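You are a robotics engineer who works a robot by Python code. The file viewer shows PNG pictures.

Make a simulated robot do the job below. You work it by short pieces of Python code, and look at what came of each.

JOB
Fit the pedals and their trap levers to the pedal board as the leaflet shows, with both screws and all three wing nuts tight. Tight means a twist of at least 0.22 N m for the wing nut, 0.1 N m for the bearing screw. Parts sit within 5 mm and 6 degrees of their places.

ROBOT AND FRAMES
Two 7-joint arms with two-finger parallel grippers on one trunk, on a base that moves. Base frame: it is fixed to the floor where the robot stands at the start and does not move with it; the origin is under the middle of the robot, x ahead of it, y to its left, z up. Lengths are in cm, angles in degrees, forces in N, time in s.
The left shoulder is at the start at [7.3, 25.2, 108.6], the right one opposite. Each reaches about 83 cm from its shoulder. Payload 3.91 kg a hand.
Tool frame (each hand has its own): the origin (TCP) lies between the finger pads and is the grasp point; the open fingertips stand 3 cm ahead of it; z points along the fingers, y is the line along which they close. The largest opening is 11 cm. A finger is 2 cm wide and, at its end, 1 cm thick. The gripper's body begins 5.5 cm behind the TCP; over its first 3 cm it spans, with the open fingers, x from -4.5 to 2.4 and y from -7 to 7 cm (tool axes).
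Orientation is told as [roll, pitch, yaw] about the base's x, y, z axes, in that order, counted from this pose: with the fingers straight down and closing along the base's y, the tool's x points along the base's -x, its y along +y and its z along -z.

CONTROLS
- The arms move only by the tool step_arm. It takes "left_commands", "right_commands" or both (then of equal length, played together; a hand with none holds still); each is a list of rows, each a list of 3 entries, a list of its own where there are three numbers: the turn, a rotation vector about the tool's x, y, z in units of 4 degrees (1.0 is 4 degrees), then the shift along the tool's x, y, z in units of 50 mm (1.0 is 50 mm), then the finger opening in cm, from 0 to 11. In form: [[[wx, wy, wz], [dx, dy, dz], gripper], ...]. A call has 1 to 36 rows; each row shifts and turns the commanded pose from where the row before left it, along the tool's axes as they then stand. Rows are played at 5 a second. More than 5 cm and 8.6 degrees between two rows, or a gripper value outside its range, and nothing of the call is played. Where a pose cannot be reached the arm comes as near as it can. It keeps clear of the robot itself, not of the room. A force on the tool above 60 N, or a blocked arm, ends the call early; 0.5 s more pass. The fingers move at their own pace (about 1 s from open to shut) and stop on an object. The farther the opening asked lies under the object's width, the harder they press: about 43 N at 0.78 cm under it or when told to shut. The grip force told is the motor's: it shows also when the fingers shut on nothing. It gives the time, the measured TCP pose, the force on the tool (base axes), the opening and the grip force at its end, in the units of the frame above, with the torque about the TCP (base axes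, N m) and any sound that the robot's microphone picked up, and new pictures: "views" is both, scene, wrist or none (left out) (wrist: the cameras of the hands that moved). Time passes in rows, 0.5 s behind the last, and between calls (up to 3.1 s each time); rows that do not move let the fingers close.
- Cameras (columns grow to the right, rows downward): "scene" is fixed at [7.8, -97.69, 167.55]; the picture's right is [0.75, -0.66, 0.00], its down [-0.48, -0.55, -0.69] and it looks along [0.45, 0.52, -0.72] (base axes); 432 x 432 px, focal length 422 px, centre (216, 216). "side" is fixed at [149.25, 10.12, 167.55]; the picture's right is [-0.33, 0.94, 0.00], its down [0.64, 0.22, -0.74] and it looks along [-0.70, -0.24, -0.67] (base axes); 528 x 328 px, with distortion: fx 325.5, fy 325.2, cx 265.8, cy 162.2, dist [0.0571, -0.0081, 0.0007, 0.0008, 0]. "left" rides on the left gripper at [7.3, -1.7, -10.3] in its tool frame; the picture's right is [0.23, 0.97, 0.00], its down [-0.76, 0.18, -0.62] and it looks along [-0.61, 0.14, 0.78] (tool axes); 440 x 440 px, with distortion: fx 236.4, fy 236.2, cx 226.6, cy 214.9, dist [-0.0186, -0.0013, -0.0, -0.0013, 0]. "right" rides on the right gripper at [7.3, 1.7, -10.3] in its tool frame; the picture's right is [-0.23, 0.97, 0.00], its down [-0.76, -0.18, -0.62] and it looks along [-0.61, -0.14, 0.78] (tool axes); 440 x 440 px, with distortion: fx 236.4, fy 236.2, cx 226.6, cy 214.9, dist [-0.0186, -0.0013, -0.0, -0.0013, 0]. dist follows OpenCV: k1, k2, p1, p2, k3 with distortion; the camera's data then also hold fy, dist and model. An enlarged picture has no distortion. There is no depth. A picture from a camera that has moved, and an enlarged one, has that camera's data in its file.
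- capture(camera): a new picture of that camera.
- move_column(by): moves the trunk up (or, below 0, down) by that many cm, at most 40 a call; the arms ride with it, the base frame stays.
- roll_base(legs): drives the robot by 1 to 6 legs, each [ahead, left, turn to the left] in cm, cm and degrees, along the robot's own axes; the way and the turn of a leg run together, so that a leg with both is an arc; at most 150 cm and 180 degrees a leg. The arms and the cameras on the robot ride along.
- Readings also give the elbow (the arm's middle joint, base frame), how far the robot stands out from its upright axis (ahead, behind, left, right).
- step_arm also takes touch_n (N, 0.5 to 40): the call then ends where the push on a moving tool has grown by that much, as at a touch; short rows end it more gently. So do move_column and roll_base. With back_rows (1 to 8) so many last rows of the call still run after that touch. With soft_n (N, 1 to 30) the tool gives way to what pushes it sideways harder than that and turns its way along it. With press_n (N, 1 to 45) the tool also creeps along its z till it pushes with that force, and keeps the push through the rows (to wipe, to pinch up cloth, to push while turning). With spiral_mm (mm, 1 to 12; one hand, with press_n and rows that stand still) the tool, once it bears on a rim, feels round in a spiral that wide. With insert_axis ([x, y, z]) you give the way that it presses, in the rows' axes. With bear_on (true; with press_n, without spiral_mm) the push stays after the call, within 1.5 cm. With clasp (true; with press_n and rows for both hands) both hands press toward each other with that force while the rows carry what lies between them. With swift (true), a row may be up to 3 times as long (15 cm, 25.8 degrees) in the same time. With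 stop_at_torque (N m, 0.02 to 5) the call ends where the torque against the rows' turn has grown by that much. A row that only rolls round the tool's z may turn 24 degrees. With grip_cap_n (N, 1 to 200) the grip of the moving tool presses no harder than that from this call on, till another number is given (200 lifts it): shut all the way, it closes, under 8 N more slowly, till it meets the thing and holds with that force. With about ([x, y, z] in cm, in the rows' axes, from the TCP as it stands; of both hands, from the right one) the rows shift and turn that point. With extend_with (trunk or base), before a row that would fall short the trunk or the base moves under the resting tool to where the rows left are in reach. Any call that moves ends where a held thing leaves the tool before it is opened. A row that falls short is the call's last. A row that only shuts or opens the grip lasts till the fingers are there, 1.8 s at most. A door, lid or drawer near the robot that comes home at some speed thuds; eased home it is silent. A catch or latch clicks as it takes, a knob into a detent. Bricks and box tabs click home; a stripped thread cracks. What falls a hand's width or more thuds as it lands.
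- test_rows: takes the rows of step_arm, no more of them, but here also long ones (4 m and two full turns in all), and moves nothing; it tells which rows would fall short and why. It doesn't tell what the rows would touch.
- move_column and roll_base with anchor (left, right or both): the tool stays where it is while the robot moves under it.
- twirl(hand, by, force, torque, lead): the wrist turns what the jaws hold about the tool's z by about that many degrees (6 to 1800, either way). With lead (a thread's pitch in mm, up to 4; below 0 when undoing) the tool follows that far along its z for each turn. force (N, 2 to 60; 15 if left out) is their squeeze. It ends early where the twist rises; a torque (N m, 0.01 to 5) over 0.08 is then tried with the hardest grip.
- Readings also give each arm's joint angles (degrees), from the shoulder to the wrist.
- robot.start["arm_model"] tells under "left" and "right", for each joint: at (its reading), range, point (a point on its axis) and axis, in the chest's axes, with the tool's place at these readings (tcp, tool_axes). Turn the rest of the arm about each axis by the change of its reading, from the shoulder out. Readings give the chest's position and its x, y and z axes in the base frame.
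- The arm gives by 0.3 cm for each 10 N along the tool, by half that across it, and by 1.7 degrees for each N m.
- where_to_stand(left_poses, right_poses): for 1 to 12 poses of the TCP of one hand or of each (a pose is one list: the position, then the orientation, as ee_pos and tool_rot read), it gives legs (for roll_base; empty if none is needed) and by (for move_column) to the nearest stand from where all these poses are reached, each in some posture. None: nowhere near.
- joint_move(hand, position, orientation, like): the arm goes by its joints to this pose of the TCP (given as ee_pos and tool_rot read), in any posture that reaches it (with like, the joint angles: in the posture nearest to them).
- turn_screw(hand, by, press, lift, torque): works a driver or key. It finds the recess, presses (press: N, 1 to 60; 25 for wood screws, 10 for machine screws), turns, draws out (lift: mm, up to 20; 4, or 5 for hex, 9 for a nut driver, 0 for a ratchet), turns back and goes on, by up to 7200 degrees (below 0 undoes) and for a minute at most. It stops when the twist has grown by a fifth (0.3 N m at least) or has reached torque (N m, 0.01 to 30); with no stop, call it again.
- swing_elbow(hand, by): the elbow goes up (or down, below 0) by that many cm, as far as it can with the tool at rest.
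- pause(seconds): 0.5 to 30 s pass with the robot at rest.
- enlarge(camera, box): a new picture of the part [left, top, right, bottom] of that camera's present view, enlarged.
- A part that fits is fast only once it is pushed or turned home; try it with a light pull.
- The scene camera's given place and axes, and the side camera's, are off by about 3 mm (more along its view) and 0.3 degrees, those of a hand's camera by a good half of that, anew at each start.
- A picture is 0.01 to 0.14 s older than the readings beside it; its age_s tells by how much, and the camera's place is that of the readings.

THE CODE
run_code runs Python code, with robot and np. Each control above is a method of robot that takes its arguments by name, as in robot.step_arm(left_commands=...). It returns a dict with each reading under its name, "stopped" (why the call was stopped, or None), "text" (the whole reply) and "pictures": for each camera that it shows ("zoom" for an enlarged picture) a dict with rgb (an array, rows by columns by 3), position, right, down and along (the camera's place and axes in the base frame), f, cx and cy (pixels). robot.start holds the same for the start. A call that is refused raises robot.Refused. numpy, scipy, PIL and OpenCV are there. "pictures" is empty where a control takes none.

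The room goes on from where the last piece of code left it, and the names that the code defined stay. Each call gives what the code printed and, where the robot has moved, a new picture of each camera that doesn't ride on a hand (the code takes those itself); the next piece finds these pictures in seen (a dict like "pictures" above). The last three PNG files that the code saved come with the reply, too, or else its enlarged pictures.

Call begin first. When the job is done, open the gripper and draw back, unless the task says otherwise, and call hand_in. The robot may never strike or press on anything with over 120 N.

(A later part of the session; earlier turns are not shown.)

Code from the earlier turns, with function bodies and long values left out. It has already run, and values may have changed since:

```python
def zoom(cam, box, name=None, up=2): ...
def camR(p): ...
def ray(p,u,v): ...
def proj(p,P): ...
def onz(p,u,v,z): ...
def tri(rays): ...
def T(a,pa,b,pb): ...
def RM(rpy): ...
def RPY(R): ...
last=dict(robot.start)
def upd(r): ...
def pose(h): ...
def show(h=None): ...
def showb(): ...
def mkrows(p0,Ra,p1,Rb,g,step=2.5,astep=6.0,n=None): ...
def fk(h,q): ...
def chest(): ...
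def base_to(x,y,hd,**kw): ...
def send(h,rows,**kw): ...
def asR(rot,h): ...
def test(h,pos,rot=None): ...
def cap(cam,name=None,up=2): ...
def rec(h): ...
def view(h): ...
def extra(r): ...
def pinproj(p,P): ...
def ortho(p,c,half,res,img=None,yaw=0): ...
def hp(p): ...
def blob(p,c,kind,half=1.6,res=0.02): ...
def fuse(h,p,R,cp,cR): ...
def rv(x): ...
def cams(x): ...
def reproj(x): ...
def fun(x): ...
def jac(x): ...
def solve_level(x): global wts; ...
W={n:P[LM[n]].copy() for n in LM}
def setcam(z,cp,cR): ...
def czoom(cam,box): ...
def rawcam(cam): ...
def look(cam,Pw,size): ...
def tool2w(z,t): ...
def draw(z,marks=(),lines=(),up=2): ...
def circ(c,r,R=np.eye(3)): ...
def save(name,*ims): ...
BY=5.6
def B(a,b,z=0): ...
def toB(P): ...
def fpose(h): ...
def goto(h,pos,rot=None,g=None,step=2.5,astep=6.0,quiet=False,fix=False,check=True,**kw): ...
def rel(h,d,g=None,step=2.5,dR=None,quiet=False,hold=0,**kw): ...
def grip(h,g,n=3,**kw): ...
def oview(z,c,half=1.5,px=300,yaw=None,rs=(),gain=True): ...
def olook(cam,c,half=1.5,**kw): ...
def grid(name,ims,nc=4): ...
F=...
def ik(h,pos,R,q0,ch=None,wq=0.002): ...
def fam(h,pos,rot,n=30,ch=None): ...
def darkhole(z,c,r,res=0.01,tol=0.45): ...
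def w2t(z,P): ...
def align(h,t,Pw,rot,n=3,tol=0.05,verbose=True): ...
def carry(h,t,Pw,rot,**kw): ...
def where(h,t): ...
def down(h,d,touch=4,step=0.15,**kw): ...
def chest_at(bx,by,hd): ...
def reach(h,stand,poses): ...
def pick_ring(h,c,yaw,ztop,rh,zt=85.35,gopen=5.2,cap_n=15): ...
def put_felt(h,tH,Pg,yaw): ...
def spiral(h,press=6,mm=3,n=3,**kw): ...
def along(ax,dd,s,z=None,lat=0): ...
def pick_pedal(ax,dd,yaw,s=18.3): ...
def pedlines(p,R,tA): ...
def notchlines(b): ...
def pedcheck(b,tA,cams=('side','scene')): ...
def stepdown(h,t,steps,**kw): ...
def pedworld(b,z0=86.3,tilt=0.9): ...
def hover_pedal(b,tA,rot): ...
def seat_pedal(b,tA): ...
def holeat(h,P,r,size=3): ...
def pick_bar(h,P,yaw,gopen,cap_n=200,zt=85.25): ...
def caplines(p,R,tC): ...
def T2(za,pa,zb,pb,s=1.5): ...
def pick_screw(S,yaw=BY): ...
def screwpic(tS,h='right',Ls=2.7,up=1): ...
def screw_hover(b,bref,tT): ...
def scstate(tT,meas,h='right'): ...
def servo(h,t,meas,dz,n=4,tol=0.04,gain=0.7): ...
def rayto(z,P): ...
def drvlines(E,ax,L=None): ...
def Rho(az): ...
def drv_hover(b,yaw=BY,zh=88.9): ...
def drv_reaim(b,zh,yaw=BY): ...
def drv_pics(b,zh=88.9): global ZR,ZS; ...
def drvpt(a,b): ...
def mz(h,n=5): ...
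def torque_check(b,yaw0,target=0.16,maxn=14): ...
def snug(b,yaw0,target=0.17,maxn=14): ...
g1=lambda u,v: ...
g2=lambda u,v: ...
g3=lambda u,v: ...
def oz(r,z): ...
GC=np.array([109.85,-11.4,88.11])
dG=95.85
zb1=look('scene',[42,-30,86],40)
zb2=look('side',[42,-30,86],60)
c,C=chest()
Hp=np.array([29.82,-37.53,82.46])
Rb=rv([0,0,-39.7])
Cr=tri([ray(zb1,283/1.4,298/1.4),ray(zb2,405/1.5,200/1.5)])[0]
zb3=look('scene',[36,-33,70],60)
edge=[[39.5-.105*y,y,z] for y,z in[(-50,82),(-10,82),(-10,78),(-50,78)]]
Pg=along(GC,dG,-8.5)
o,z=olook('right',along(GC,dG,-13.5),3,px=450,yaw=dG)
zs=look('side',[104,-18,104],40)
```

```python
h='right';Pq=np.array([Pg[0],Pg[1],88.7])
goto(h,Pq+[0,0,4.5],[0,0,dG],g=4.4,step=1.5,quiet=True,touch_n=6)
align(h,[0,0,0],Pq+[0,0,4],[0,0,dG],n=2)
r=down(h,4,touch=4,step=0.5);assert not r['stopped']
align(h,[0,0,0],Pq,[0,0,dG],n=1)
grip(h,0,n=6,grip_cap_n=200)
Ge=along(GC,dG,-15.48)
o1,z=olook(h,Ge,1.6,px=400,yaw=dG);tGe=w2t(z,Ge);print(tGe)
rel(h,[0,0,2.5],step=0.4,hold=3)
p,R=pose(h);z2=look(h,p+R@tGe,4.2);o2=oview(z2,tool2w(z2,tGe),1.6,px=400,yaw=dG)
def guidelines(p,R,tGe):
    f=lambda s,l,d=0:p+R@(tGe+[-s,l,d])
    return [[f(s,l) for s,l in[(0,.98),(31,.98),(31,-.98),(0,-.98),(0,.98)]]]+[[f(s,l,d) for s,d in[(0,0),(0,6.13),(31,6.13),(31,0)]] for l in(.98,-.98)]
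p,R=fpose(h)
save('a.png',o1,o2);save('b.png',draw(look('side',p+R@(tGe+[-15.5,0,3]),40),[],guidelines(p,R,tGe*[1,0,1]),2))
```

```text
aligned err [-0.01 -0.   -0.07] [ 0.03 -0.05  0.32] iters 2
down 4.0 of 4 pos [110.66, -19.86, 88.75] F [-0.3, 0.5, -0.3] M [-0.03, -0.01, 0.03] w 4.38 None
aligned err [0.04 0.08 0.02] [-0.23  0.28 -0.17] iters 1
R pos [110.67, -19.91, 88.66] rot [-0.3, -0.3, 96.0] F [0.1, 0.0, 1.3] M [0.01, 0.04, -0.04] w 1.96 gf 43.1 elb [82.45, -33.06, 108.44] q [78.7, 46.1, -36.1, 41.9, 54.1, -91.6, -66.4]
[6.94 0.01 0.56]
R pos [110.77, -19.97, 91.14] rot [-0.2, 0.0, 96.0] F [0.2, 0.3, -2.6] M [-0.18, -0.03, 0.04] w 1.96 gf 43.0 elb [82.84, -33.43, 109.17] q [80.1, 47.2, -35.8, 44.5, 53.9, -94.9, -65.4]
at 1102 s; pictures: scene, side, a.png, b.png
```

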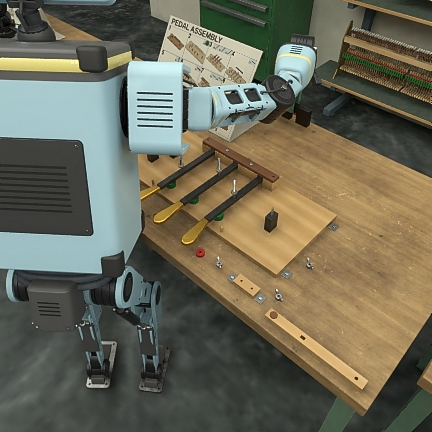

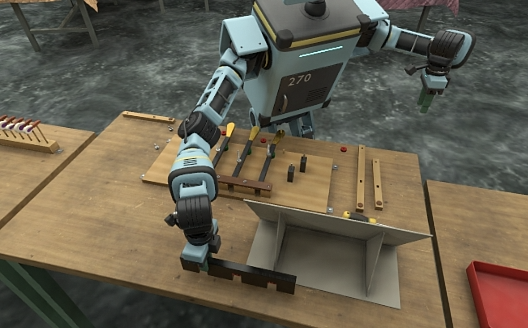

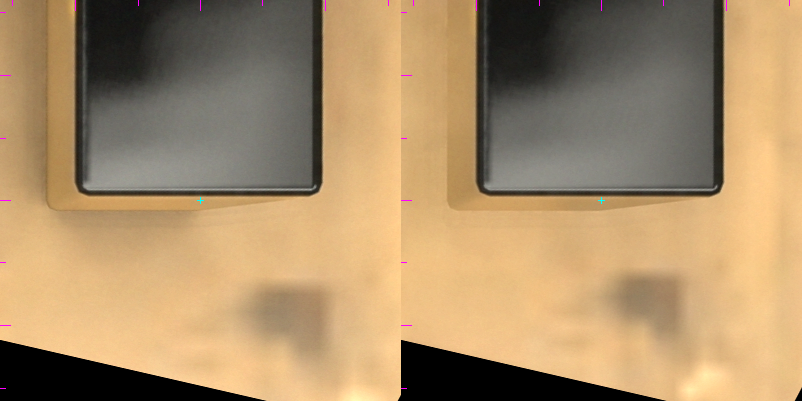

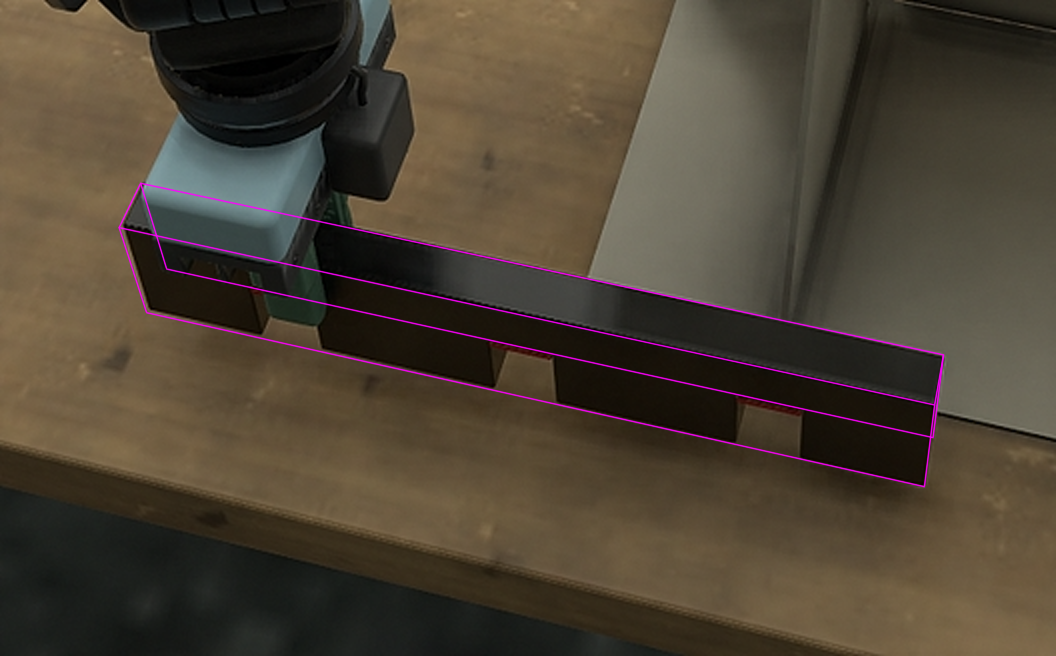

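```python
tGe=np.array([6.90,0,0.56]);tGb=tGe+[-15.48,0,6.13]
goto(h,[111,-42,93],[0,0,dG],step=2,quiet=True)
goto(h,[100,-50,106],[0,0,dG],quiet=True)
goto(h,[84,-48,107],[0,0,dG+20],quiet=True)
r=base_to(18,-22,45)
goto(h,[66,-45,107],[0,0,BY+120],quiet=True)
r=base_to(17,-24,5.6)
show(h)
GRot=[0,0,BY+90]
carry(h,tGb,B(-22.55,0,99),GRot,quiet=True)
carry(h,tGb,B(-22.55,0,88),GRot,step=1.5,quiet=True)
align(h,tGb,B(-22.55,0,87.6),GRot);show(h)
def guidepics():
    p,R=fpose(h);dw=[circ(B(-22.55,b,85.5),0.39) for b in(13.75,-13.75)]
    zs=look('side',B(-22.5,0,87),38);zr=look(h,B(-22.5,-14,86),9)
    return draw(zs,[],guidelines(p,R,tGe)+dw,2),draw(zr,[],guidelines(zr['tp'],zr['tR'],tGe)+dw,1.2)
a,b=guidepics();save('a.png',a);save('b.png',b)
```

```text
base [18.04, -21.71, 44.7] chest [20.15, -20.04, 120.06] [0.6646, 0.6599, -0.3503] trunk [-45.1, 6.3] out [47.2, 28.0, 57.1, 68.6]
base [16.81, -24.3, 6.0] chest [19.82, -23.89, 120.19] [0.9325, 0.0984, -0.3476] trunk [-45.2, 6.3] out [47.1, 28.0, 57.1, 59.8]
R pos [39.96, -72.25, 107.12] rot [0.0, 0.2, 86.8] F [0.1, -1.0, -2.1] M [-0.14, 0.0, 0.04] w 1.96 gf 43.1 elb [10.53, -74.71, 136.11] q [69.2, 137.7, -58.3, 137.4, 111.3, -69.6, -76.5]
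  >> right hand out of reach, approached as far as the arm can: row 6 (row 6: joint 4 at its end (1 is at the shoulder); short by 2.5 cm and 1.0 degrees)
aligned err [-0.03 -0.03 -0.11] [0.03 0.03 0.07] iters 3
R pos [57.58, -37.17, 94.43] rot [-0.1, 0.0, 95.6] F [0.3, 0.0, -2.3] M [-0.18, -0.02, -0.01] w 1.96 gf 42.9 elb [52.8, -63.47, 128.47] q [-46.6, 144.0, 51.5, 123.4, 92.9, -59.9, -9.1]
at 1123 s; pictures: scene, side, a.png, b.png
```

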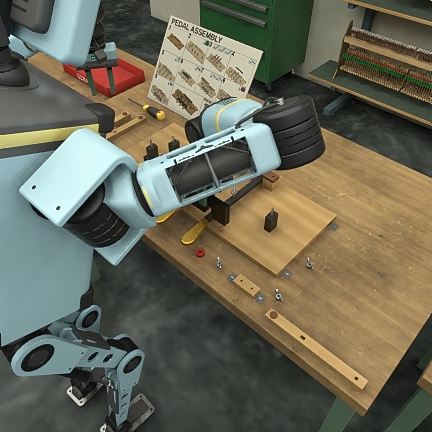

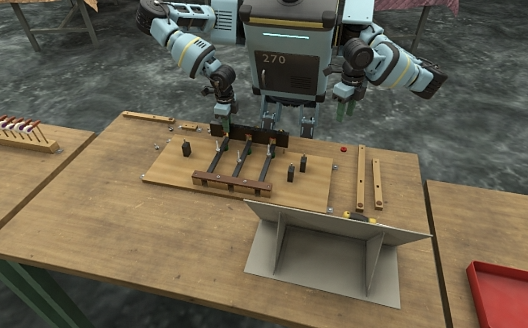

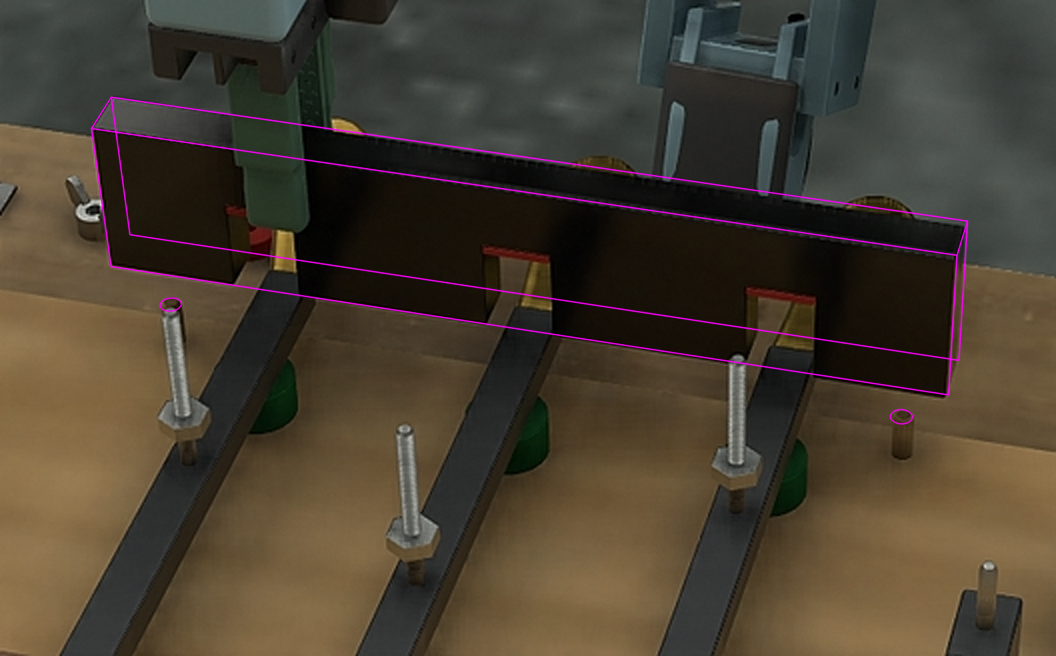

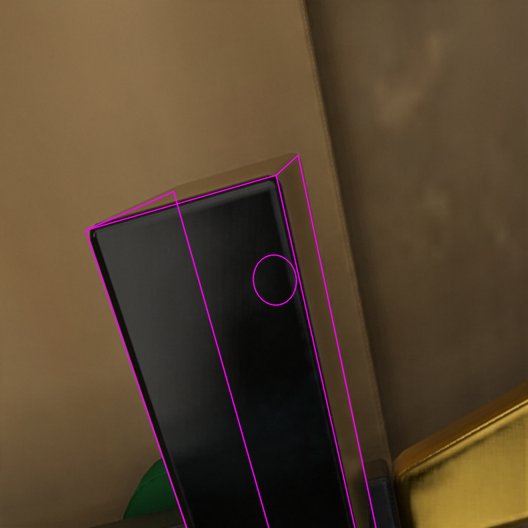

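```python
p,R=pose(h);print(test(h,p-[0,0,4.2],R)['text'])
r=down(h,1.8,touch=3,step=0.2)
if not r['stopped']:
    align(h,tGb,B(-22.55,0,85.85),GRot,n=3)
    r=down(h,2.3,touch=4,step=0.12)
p,R=fpose(h);print('ends',toB(p+R@(tGb+[13.75,0,0])),toB(p+R@(tGb-[13.75,0,0])))
a,b=guidepics();save('a.png',a[50:560])
```

```text
every row is in reach
down 1.95 of 1.8 pos [57.7, -37.15, 92.48] F [0.3, -0.9, -1.9] M [-0.18, -0.04, 0.02] w 1.96 None
aligned err [-0.    0.05  0.01] [-0.04  0.12 -0.03] iters 3
  >> stopped in row 6 (right hand): the force on the tool changed by as much as was asked; the commanded pose now lies on the row's line, as far along as the tool got
down 0.45 of 2.3 pos [57.54, -37.16, 92.03] F [-0.2, 1.3, -2.7] M [-0.15, -0.03, -0.01] w 1.96 stopped in row 6 (right hand): the force on the tool changed by as much as was asked; the commanded pose now lies on the row's line, as far along as the tool got
ends [-22.62 -13.64  85.35] [-22.6   13.86  85.41]
at 1128 s; pictures: scene, side, a.png
```

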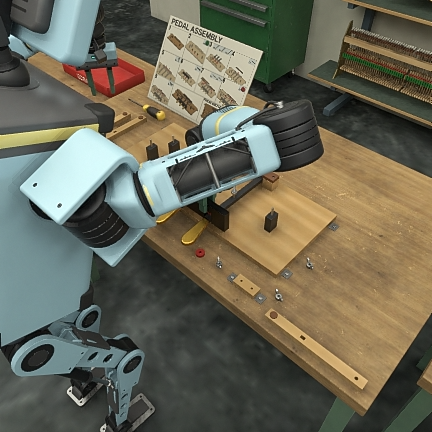

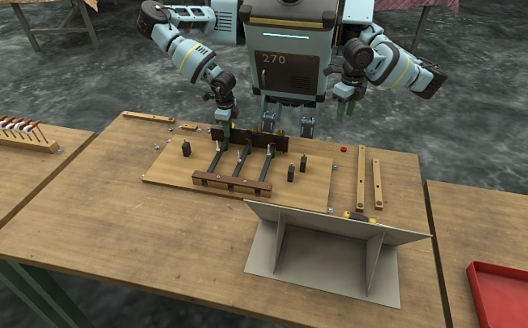

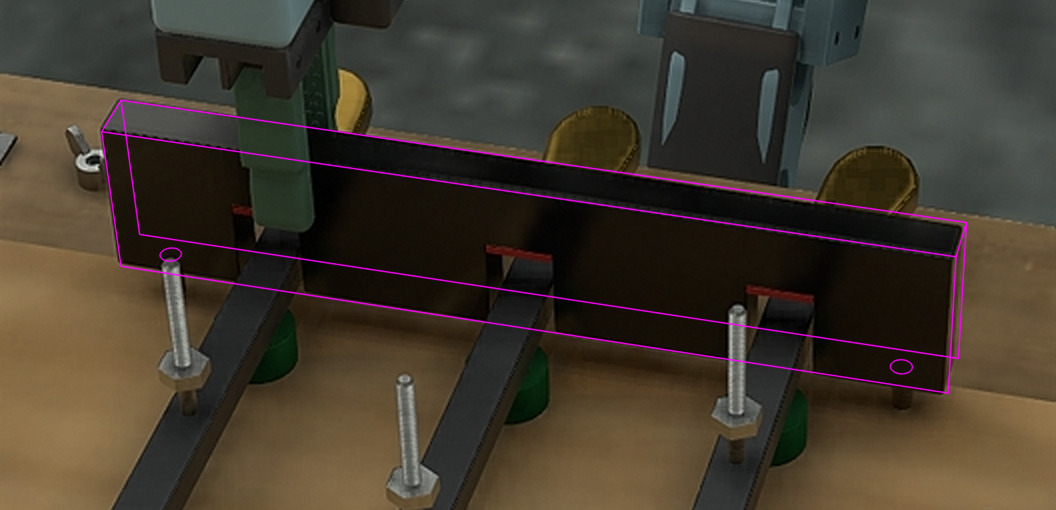

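```python
rel(h,[0.07,-0.11,0.12],quiet=True)
p,R=fpose(h);print('ends',toB(p+R@(tGb+[13.75,0,0])),toB(p+R@(tGb-[13.75,0,0])))
r=down(h,1.9,touch=4,step=0.12)
p,R=fpose(h);print('ends',toB(p+R@(tGb+[13.75,0,0])),toB(p+R@(tGb-[13.75,0,0])))
a,b=guidepics();save('a.png',a[50:560])
```

```text
ends [-22.51 -13.72  85.53] [-22.58  13.78  85.52]
  >> stopped in row 5 (right hand): the force on the tool changed by as much as was asked; the commanded pose now lies on the row's line, as far along as the tool got
down 0.34 of 1.9 pos [57.48, -37.31, 91.9] F [-0.7, 4.6, -4.2] M [0.0, 0.0, 0.04] w 1.96 stopped in row 5 (right hand): the force on the tool changed by as much as was asked; the commanded pose now lies on the row's line, as far along as the tool got
ends [-22.55 -13.83  85.18] [-22.58  13.67  85.38]
at 1131 s; pictures: scene, side, a.png
```

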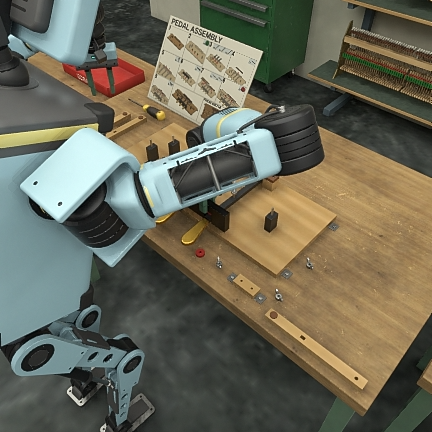

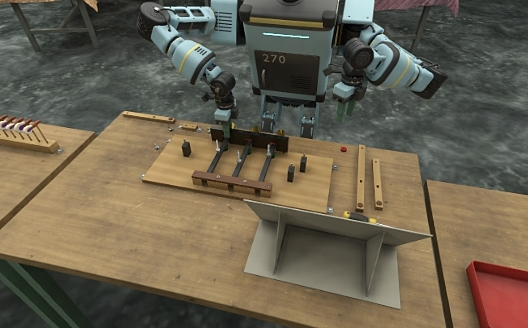

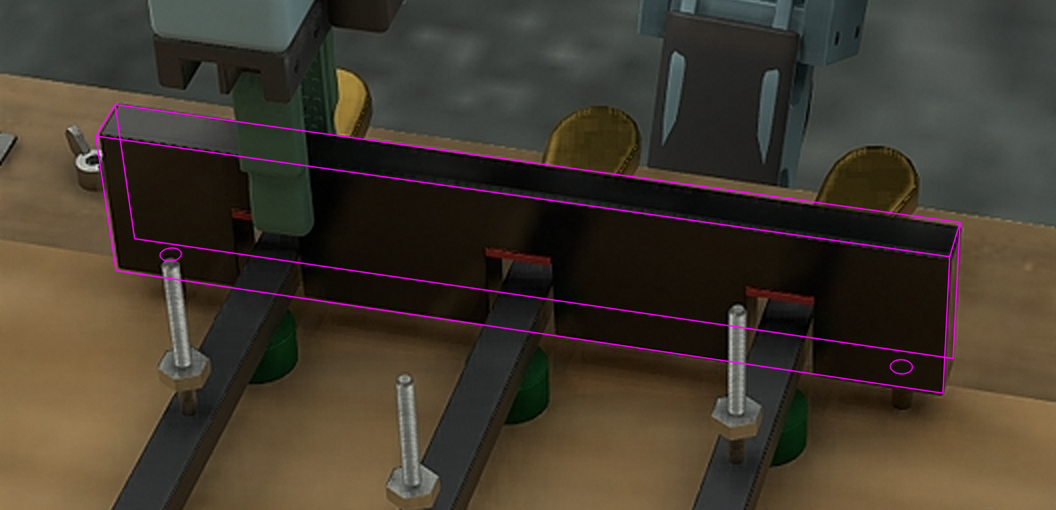

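```python
rel(h,[0,0.09,0.0],quiet=True,hold=2);print(last['right_force'],last['right_moment'])
def gstate():
    p,R=fpose(h);print('ends',toB(p+R@(tGb+[13.75,0,0])),toB(p+R@(tGb-[13.75,0,0])),'F',last['right_force'],'M',last['right_moment'])
gstate()
for i in range(4):
    rel(h,[0,0,-0.12],quiet=True,hold=3);gstate()
    if last['right_force'][2]>5: break
a,b=guidepics();save('a.png',a[50:560])
```

```text
[-1.9, 2.5, -2.6] [-0.05, 0.02, 0.04]
ends [-22.54 -13.83  85.2 ] [-22.58  13.67  85.38] F [-1.9, 2.5, -2.6] M [-0.05, 0.02, 0.04]
ends [-22.6  -13.72  85.15] [-22.63  13.78  85.32] F [-1.4, 1.1, -0.5] M [0.01, 0.11, 0.02]
ends [-22.54 -13.66  85.03] [-22.55  13.84  85.27] F [-2.0, 2.2, -0.5] M [-0.01, 0.06, 0.08]
ends [-22.57 -13.73  84.87] [-22.65  13.77  85.09] F [0.0, 4.7, -0.9] M [0.08, 0.05, 0.02]
ends [-22.57 -13.73  84.86] [-22.64  13.77  85.09] F [-0.8, 3.2, 0.1] M [0.05, 0.05, -0.01]
at 1135 s; pictures: scene, side, a.png
```

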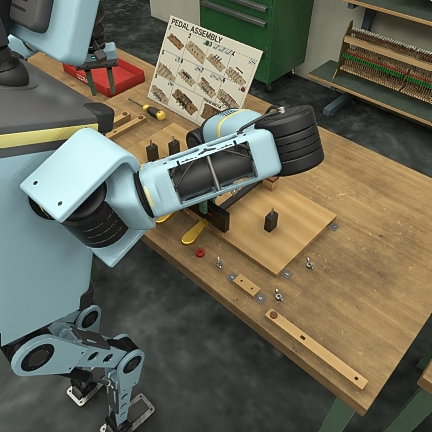

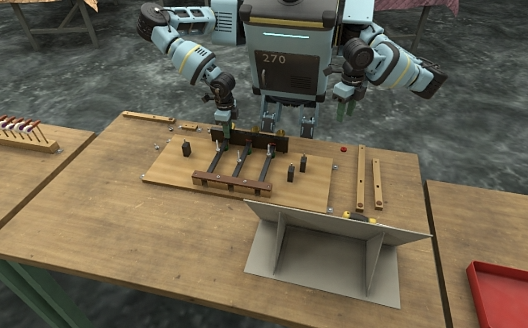

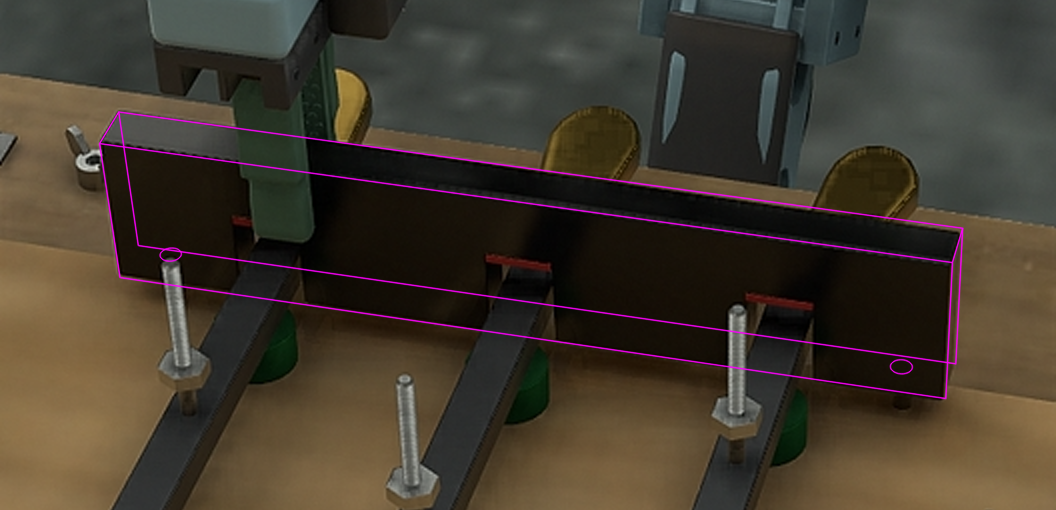

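```python
for i in range(12):
    Fx,Fy,Fz=last['right_force']
    dx=np.clip(0.015*Fx,-0.06,0.06) if abs(Fx)>1.2 else 0;dy=np.clip(0.015*Fy,-0.06,0.06) if abs(Fy)>1.2 else 0
    rel(h,[dx,dy,-0.15],quiet=True,hold=3);gstate()
    if last['right_force'][2]>6: break
a,b=guidepics();save('a.png',a[50:560])
```

```text
ends [-22.46 -13.64  84.69] [-22.5   13.86  84.82] F [-0.5, 1.5, -1.9] M [-0.03, 0.04, 0.09]
ends [-22.48 -13.78  84.49] [-22.48  13.72  84.65] F [-1.4, 2.7, -0.8] M [-0.03, 0.06, 0.03]
ends [-22.47 -13.7   84.35] [-22.5   13.8   84.47] F [-0.2, 0.8, -1.5] M [-0.08, 0.01, 0.06]
ends [-22.51 -13.79  84.08] [-22.56  13.71  84.17] F [0.1, 0.2, -1.8] M [-0.09, -0.01, 0.0]
ends [-22.5  -13.7   84.02] [-22.5   13.8   84.15] F [0.1, 0.3, -2.2] M [-0.1, 0.01, 0.05]
ends [-22.53 -13.68  83.92] [-22.55  13.82  83.96] F [-0.9, 1.2, -1.4] M [-0.12, -0.01, 0.08]
ends [-22.52 -13.7   83.71] [-22.56  13.8   83.89] F [0.2, 0.1, -1.1] M [0.0, 0.02, 0.04]
ends [-22.53 -13.7   83.71] [-22.56  13.8   83.89] F [0.5, -0.5, 2.6] M [0.0, 0.06, 0.0]
ends [-22.52 -13.7   83.71] [-22.55  13.8   83.89] F [-0.8, -2.1, 7.7] M [-0.03, 0.08, 0.02]
at 1143 s; pictures: scene, side, a.png
```

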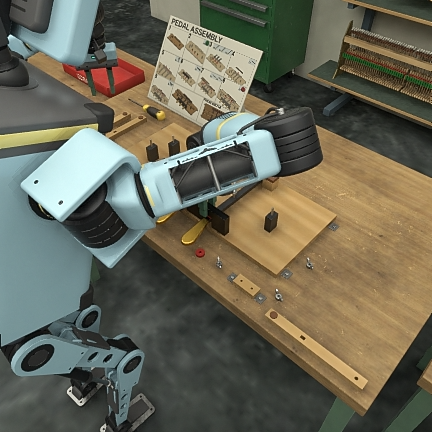

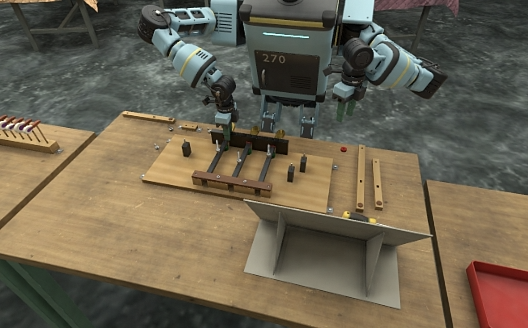

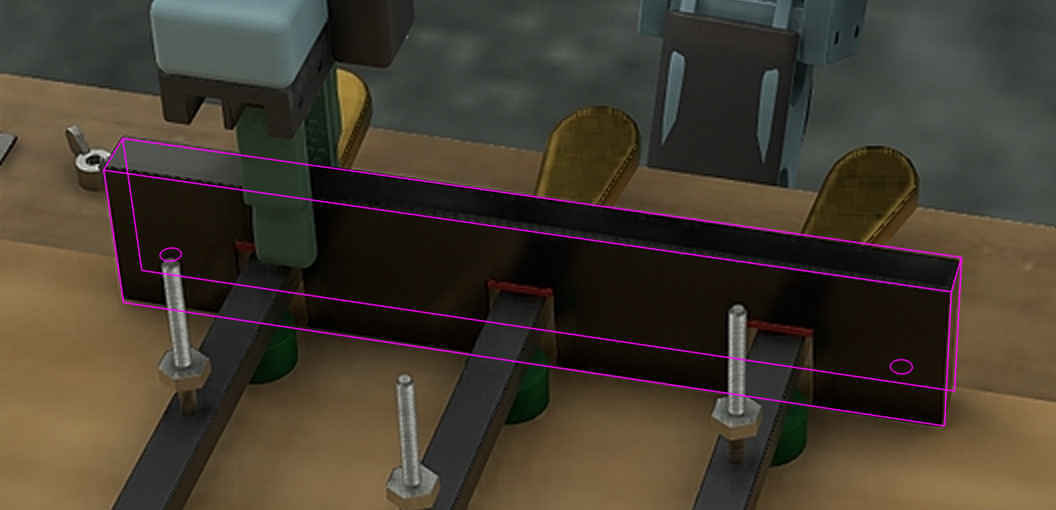

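```python
rel('right',[0,0,0.2],quiet=True)
grip('right',3.6,n=3)
rel('right',[0,0,12],quiet=True)
goto('right',[59,-55,120],[0,0,BY],g=9,quiet=True)
q,e,pts=ik('right',np.array([59,-55,120.]),RM([0,0,BY]),np.array([140,45,-100,120,100,-90,70.]))
r=upd(robot.joint_move(hand='right',position=[59,-55,120],orientation=[0,0,BY],like=[float(a) for a in q]));show('right');extra(r)
RD={'L':B(-15,9.5,93.4),'M':B(-9,0,93.4),'R':B(-13,-9.5,93.4)}
goto('right',B(-6,-7,104),[0,0,BY],fix=True)
ims=[];ZZ={}
for k in 'MR':
    o,z=olook('right',RD[k],1.0,px=280,rs=[0.3]);ims.append(o);ZZ[k,0]=z
goto('right',[59,-55,110],[0,0,BY],quiet=True)
goto('left',B(-8,8,104),[0,0,BY],g=9,fix=True)
for k in 'LM':
    o,z=olook('left',RD[k],1.0,px=280,rs=[0.3]);ims.append(o);ZZ[k,1]=z
goto('left',[55,8,106],[0,0,BY],quiet=True)
for k in 'LMR':
    o,z=olook('side',RD[k],1.0,px=280,rs=[0.3]);ims.append(o);ZZ[k,2]=z
grid('a.png',ims,4)
p=B(-22.55,0,83.78);Rg_=RM(GRot);save('b.png',draw(look('side',B(-18,0,87),42),[],guidelines(p-Rg_@tGb,Rg_,tGe),1.7))
```

```text
R pos [57.58, -37.14, 90.47] rot [-0.1, -0.3, 95.6] F [0.5, -0.2, -0.8] M [0.03, 0.0, 0.01] w 3.6 gf 0.0 elb [53.78, -63.41, 126.15] q [-52.1, 145.0, 50.0, 121.6, 87.1, -57.1, -7.2]
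R pos [59.04, -55.08, 120.07] rot [0.3, -0.1, 5.6] F [-0.2, 0.0, -0.9] M [-0.01, -0.01, 0.02] w 9.03 gf 0.1 elb [40.52, -77.03, 127.44] q [141.8, 67.6, -91.7, 113.2, 112.7, -109.8, 49.8]
R pos [73.85, -33.99, 104.11] rot [0.1, 0.0, 5.5] F [0.1, -0.2, -0.2] M [0.04, -0.01, 0.01] w 9.03 gf 0.1 elb [55.69, -58.98, 124.28] q [119.8, 28.7, -98.9, 82.9, 99.0, -86.8, 53.8]
L pos [70.57, -19.42, 103.99] rot [0.1, -0.1, 5.7] F [-0.3, 0.2, -0.4] M [0.01, 0.03, 0.04] w 8.98 gf 0.0 elb [52.05, 4.89, 118.86] q [108.9, 5.7, -81.0, 71.0, -94.4, 98.0, -115.4]
at 1168 s; pictures: scene, side, a.png, b.png
```

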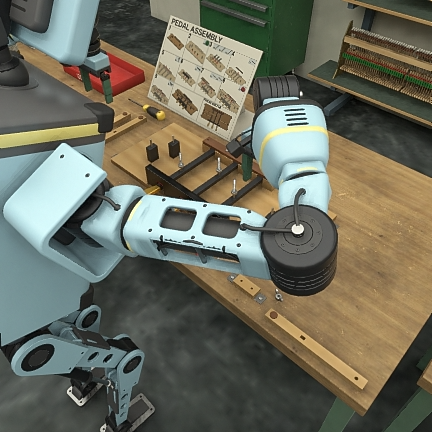

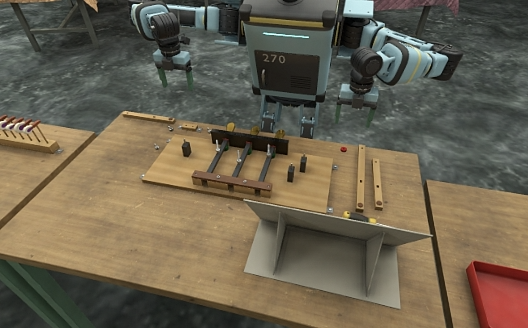

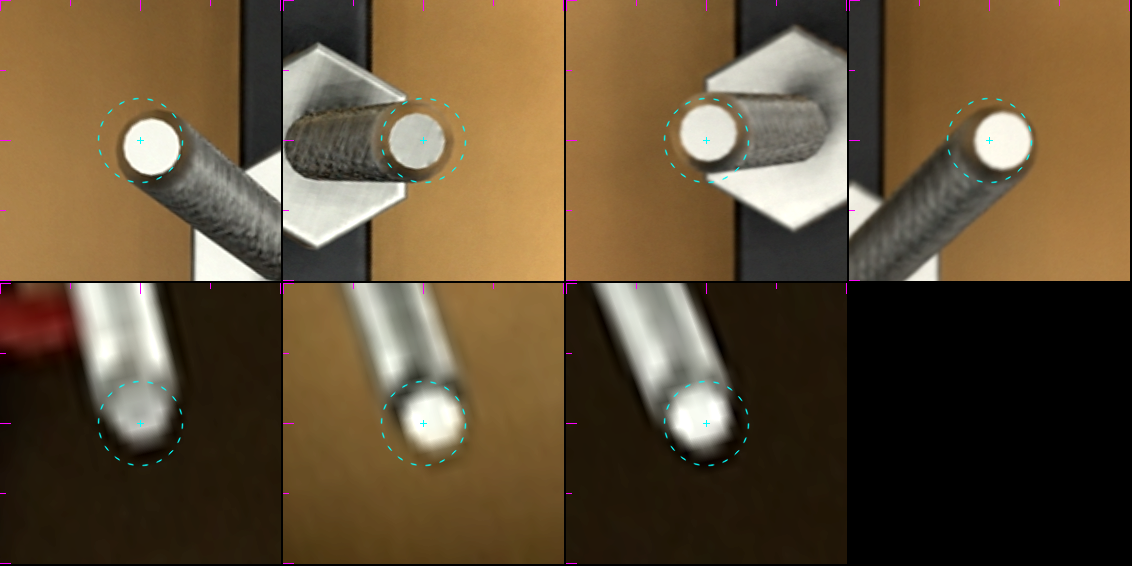

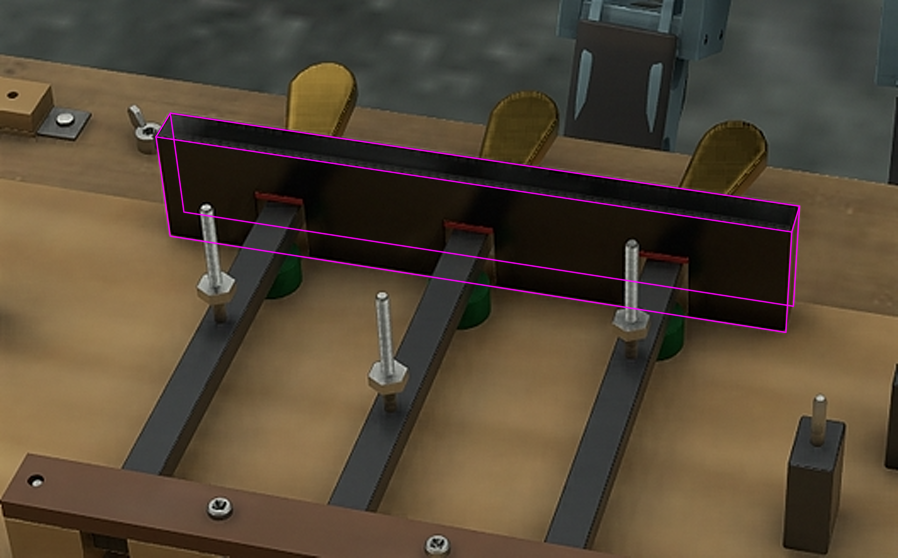

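```python
RD={'L':B(-14.96,9.49,93.38),'M':B(-9.0,-0.08,93.38),'R':B(-13,-9.46,93.38)}
def pick_lever(h,hole,slot,gopen=3.9):
    d=np.degrees(np.arctan2(slot[1]-hole[1],slot[0]-hole[0]));Pg=along(hole,d,6.0)
    goto(h,[Pg[0],Pg[1],101],[0,0,d],g=gopen,quiet=True)
    pick_bar(h,Pg,d,gopen,zt=85.5)
    c,rr,sc,z=holeat(h,hole,0.39);t1=w2t(z,c);print('hole in hand',t1,rr,sc)
    rel(h,[0,0,3],step=0.6,quiet=True);rel(h,[0,0,12],hold=2)
    p,R=pose(h);z=look(h,p+R@t1,3);c,rr,sc=darkhole(z,tool2w(z,t1),0.39);print(w2t(z,c),rr,sc)
    return t1,draw(z,[],[circ(tool2w(z,t1),0.39,z['tR'])],1)
def levlines(p,R,tH,Ls,Lt):
    f=lambda s,l,d=0:p+R@(tH*[1,0,1]+[-s,l,d])
    return [[f(s,l) for s,l in[(-1.6,1.15),(Lt,1.15),(Lt,-1.15),(-1.6,-1.15),(-1.6,1.15)]],circ(f(0,0),0.39,R),[f(Ls+a,b) for a,b in[(-.57,.36),(.57,.36),(.57,-.36),(-.57,-.36),(-.57,.36)]]]
tH,i1=pick_lever('left',W['lev1hole'],W['lev1slot'])
p,R=fpose('left')
save('a.png',i1,draw(look('side',p+R@[-8,0,2],50),[],levlines(p,R,tH,19,32),1.6))
```

```text
aligned err [-0.03 -0.04 -0.01] [-0.21 -0.03 -0.15] iters 2
down 2.61 of 2.7 pos [48.19, 14.25, 85.72] F [-0.5, 0.4, 0.8] M [-0.01, 0.01, 0.03] w 3.92 None
aligned err [-0.08  0.04  0.17] [ 0.38  0.13 -0.09] iters 1
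L pos [48.18, 14.23, 85.28] rot [-0.5, 0.0, 5.6] F [-0.2, 0.7, 0.1] M [0.02, 0.05, -0.01] w 2.33 gf 43.2 elb [26.0, 33.75, 113.91] q [84.1, 74.9, -89.2, 124.5, -110.2, 73.4, -127.9]
hole in hand [ 6.04 -0.    1.58] 0.39 8.9
L pos [48.23, 14.16, 100.24] rot [-0.3, 0.1, 5.5] F [-0.6, -0.3, -0.9] M [0.0, 0.08, -0.01] w 2.33 gf 43.3 elb [24.77, 34.14, 118.38] q [100.6, 79.2, -78.7, 131.3, -90.1, 92.1, -128.5]
[ 6.06 -0.03  1.58] 0.39 8.5
at 1180 s; pictures: scene, side, a.png
```

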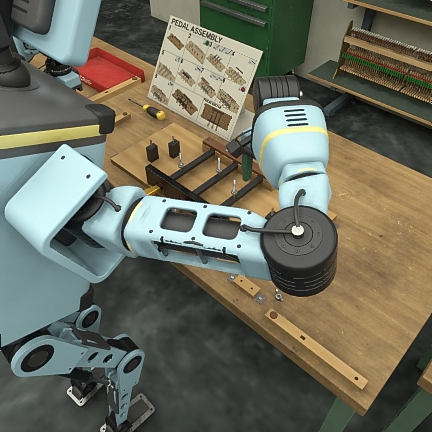

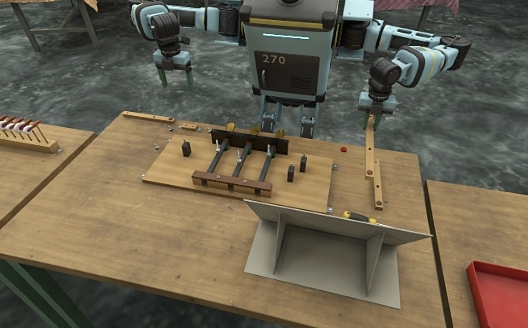

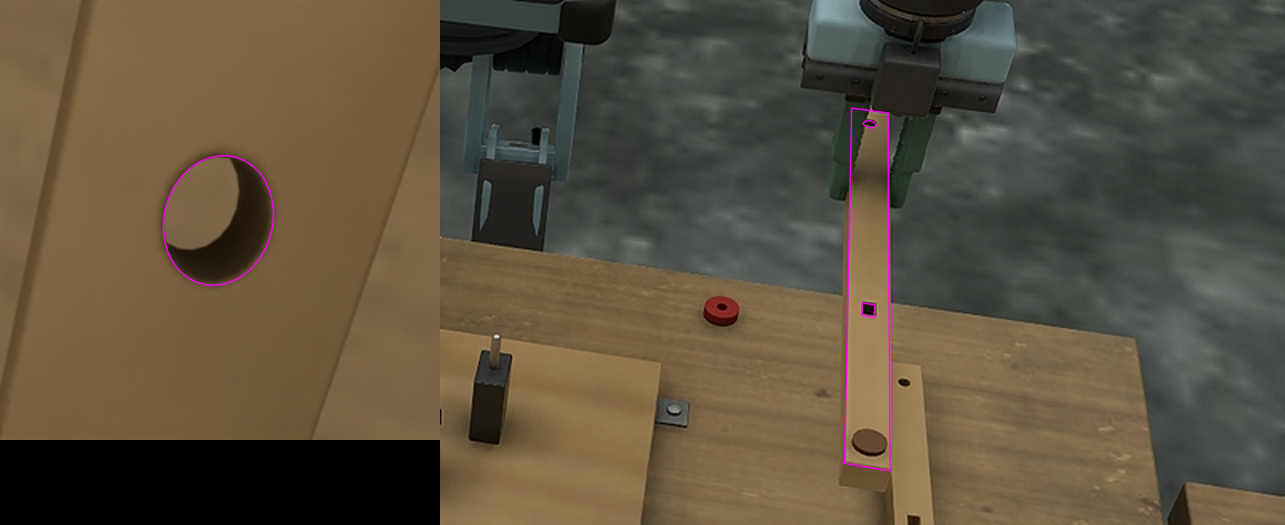

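```python
goto('left',[55,6,106],[0,0,BY+90],quiet=True)
r=base_to(19,-33,5.6)
def lever_hover(h,tH,rod,yaw,dz=0.35):
    tb=tH*[1,0,1]+[0,0,1.75]
    carry(h,tb,rod+[0,0,7],[0,0,yaw],quiet=True)
    carry(h,tb,rod+[0,0,dz],[0,0,yaw],step=1.2,quiet=True)
    align(h,tb,rod+[0,0,dz],[0,0,yaw]);return tb
def lever_pics(h,tH,rod,post,Ls,Lt):
    z=look(h,rod,2.5);tb=tH*[1,0,1]+[0,0,1.75];p,R=z['tp'],z['tR'];Hb=p+R@tb
    a=oview(z,[Hb[0],Hb[1],rod[2]],0.7,px=350,rs=[0.2])
    zs=look('side',(rod+post)/2,Ls+16)
    return a,draw(zs,[post],levlines(p,R,tH,Ls,Lt),1.7)[100:480]
tb=lever_hover('left',tH,RD['M'],BY+90)
save('a.png',*lever_pics('left',tH,RD['M'],F['postLb'],19,32))
```

```text
base [19.09, -32.9, 6.0] chest [21.87, -32.52, 120.14] [0.9324, 0.0991, -0.3476] trunk [-45.2, 6.3] out [46.5, 28.0, 58.6, 63.1]
aligned err [ 0.06 -0.01 -0.01] [ 0.03 -0.11  0.08] iters 3
at 1191 s; pictures: scene, side, a.png
```

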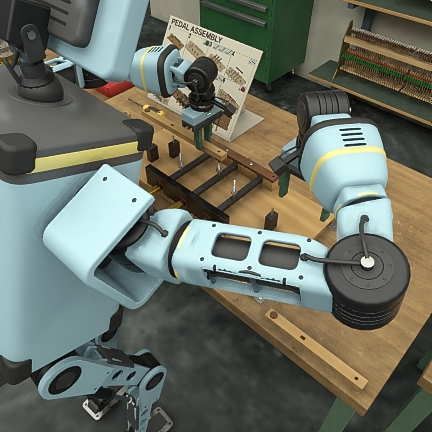

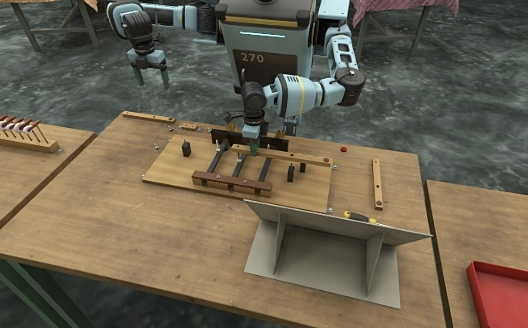

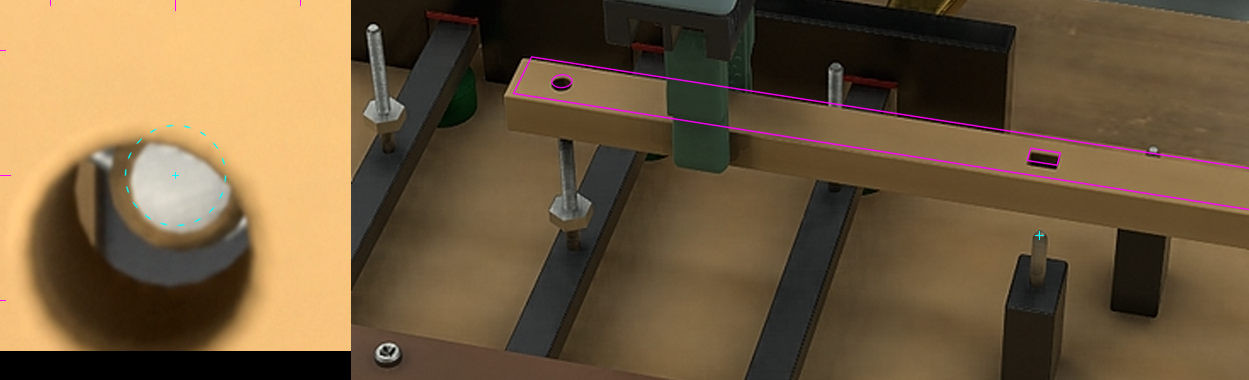

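```python
h='left'
r=down(h,1.95,touch=3,step=0.15)
p,R=fpose(h);print('hole',toB(p+R@tb),'slot',toB(p+R@(tb-[19,0,0])))
zs=look('side',F['postLb'],8);zc=look('scene',F['postLb'],8)
save('a.png',draw(zs,[F['postLb']],levlines(p,R,tH,19,32),3)[300:650,550:1050],draw(zc,[F['postLb']],levlines(p,R,tH,19,32),3)[430:780,400:900])
```

```text
down 2.01 of 1.95 pos [69.61, -21.45, 95.02] F [0.7, 0.3, -0.5] M [-0.08, 0.0, 0.02] w 2.33 None
hole [-9.03 -0.09 91.71] slot [-8.99 18.91 91.69]
at 1194 s; pictures: scene, side, a.png
```

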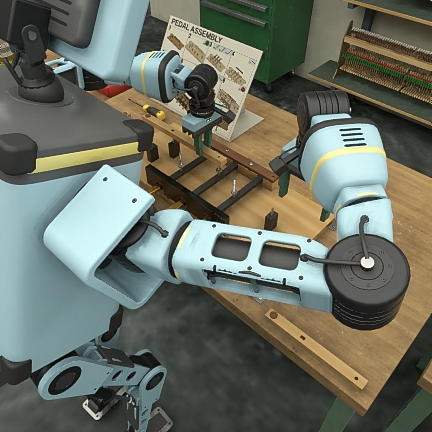

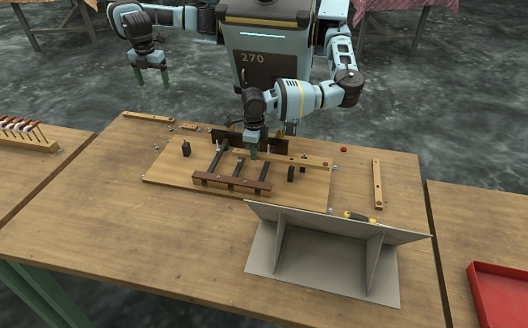

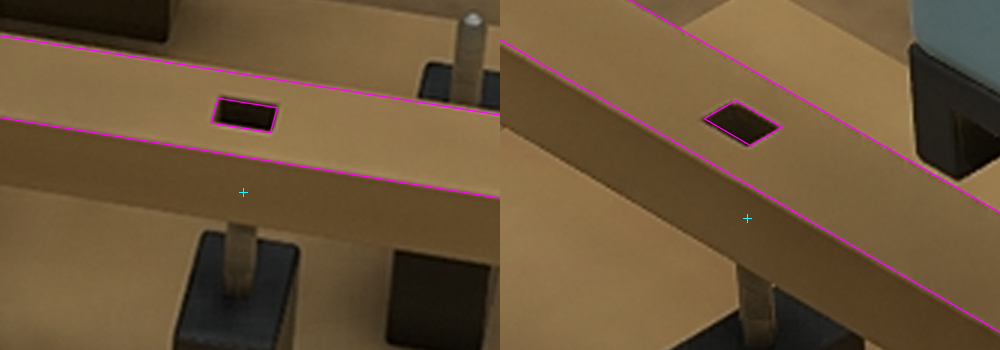

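```python
def lever_seat(h,tb,Ls):
    for d in [0.3,0.3,0.3,0.6,0.5,0.2,0.15,0.15,0.15,0.15,0.15,0.15]:
        r=rel(h,[0,0,-d],step=0.15,quiet=True,hold=2,touch_n=3.5)
        p,R=fpose(h);print('hole',toB(p+R@tb),'slot',toB(p+R@(tb-[Ls,0,0])),'F',last[h+'_force'],'M',last[h+'_moment'])
        if r['stopped'] or last[h+'_force'][2]>2.0 or abs(last[h+'_moment'][0])>0.3: break
lever_seat(h,tb,19)
p,R=fpose(h)
save('a.png',draw(look('side',B(-9,12,90),36),[],levlines(p,R,tH,19,32),2)[130:520])
```

```text
hole [-9.12 -0.1  91.46] slot [-9.02 18.9  91.46] F [0.0, -0.4, -0.4] M [0.0, -0.02, -0.06]
hole [-9.03 -0.04 91.2 ] slot [-9.05 18.96 91.2 ] F [1.3, 0.8, -0.9] M [0.0, -0.03, -0.13]
hole [-8.97 -0.04 90.93] slot [-9.02 18.96 90.92] F [0.6, 0.1, 0.0] M [-0.03, -0.02, -0.04]
hole [-8.93 -0.08 90.25] slot [-9.02 18.92 90.22] F [0.1, -0.9, -0.3] M [-0.1, 0.01, 0.01]
hole [-8.98 -0.06 89.72] slot [-9.05 18.94 89.7 ] F [0.1, 0.8, -0.7] M [-0.05, -0.03, -0.05]
hole [-9.03 -0.06 89.5 ] slot [-9.05 18.94 89.48] F [0.9, -0.5, -1.3] M [-0.05, -0.03, -0.08]
hole [-8.96  0.   89.32] slot [-9.01 19.   89.32] F [0.5, 0.4, -0.4] M [-0.08, -0.02, -0.07]
hole [-8.96  0.02 89.17] slot [-9.03 19.02 89.15] F [-0.5, 0.0, -0.2] M [-0.1, -0.02, -0.04]
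  >> stopped in row 2 (left hand): the force on the tool changed by as much as was asked; the commanded pose now lies on the row's line, as far along as the tool got
hole [-8.95  0.01 89.13] slot [-9.03 19.01 89.1 ] F [0.4, 0.3, -0.5] M [-0.1, -0.02, -0.01]
at 1204 s; pictures: scene, side, a.png
```

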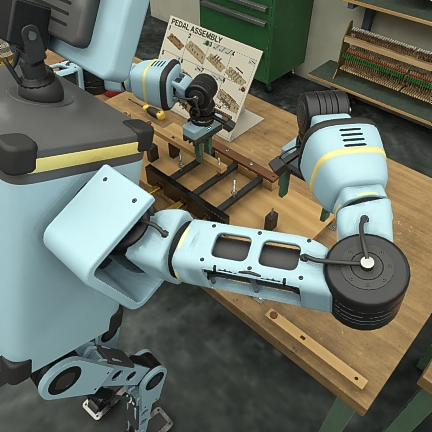

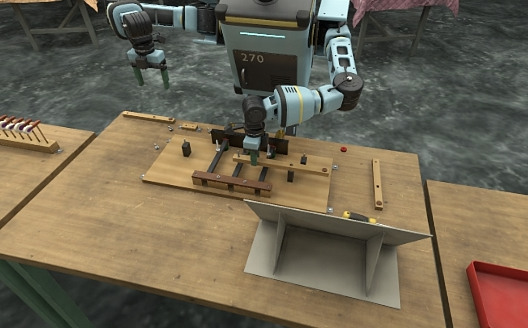

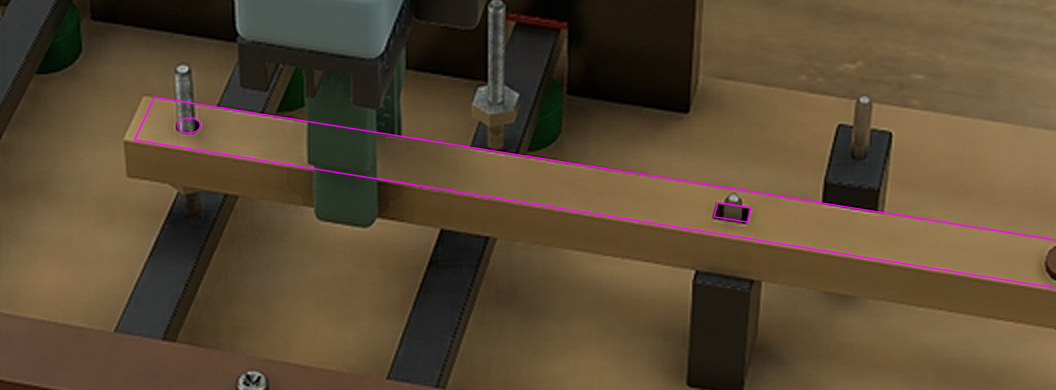

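```python
grip('left',3.8,n=3)
rel('left',[0,0,13],quiet=True)
goto('left',[58,0,106],[0,0,45],quiet=True)
r=base_to(18,-22,5.6)
tH,i1=pick_lever('left',W['lev2hole'],W['lev2slot'])
goto('left',[56,6,106],[0,0,BY+90],quiet=True)
r=base_to(18,-28,5.6)
tb=lever_hover('left',tH,RD['L'],BY+90)
save('a.png',*lever_pics('left',tH,RD['L'],F['postLf'],13,22.5))
```

```text
L pos [69.62, -21.3, 92.43] rot [-0.1, 0.1, 95.8] F [-1.8, 0.0, 0.5] M [0.02, -0.02, 0.0] w 3.83 gf 0.1 elb [51.69, 4.14, 112.25] q [98.1, 18.7, -86.1, 85.3, -101.5, 88.8, -24.0]
base [18.4, -21.94, 6.0] chest [20.92, -21.66, 119.87] [0.9312, 0.0986, -0.351] trunk [-45.0, 6.4] out [47.4, 28.0, 59.9, 63.0]
aligned err [-0.    0.03 -0.02] [-0.03 -0.06 -0.06] iters 2
down 2.89 of 2.7 pos [54.76, 20.4, 85.46] F [-0.1, 0.2, 0.3] M [0.02, 0.03, -0.01] w 3.91 None
aligned err [ 0.01  0.03 -0.04] [-0.13 -0.1  -0.04] iters 0
L pos [54.84, 20.16, 85.63] rot [0.1, 0.1, 7.7] F [-0.5, 1.2, 1.0] M [0.03, -0.1, 0.0] w 2.29 gf 43.5 elb [29.31, 35.31, 113.21] q [82.9, 70.4, -84.0, 110.6, -105.8, 75.0, -136.5]
hole in hand [ 6.   -0.03  1.85] 0.39 13.4
L pos [54.7, 20.18, 100.6] rot [0.1, 0.2, 7.7] F [-0.1, 0.0, -0.7] M [0.0, 0.07, 0.05] w 2.29 gf 43.3 elb [28.43, 35.92, 117.57] q [95.2, 74.2, -72.6, 117.3, -92.2, 94.7, -136.0]
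[ 6.01 -0.05  1.85] 0.39 10.0
base [17.6, -27.83, 6.4] chest [20.54, -27.73, 119.87] [0.9304, 0.0988, -0.353] trunk [-45.0, 6.5] out [46.3, 28.0, 57.4, 63.1]
aligned err [ 0.05  0.03 -0.05] [-0.29 -0.25 -0.12] iters 3
at 1232 s; pictures: scene, side, a.png
```

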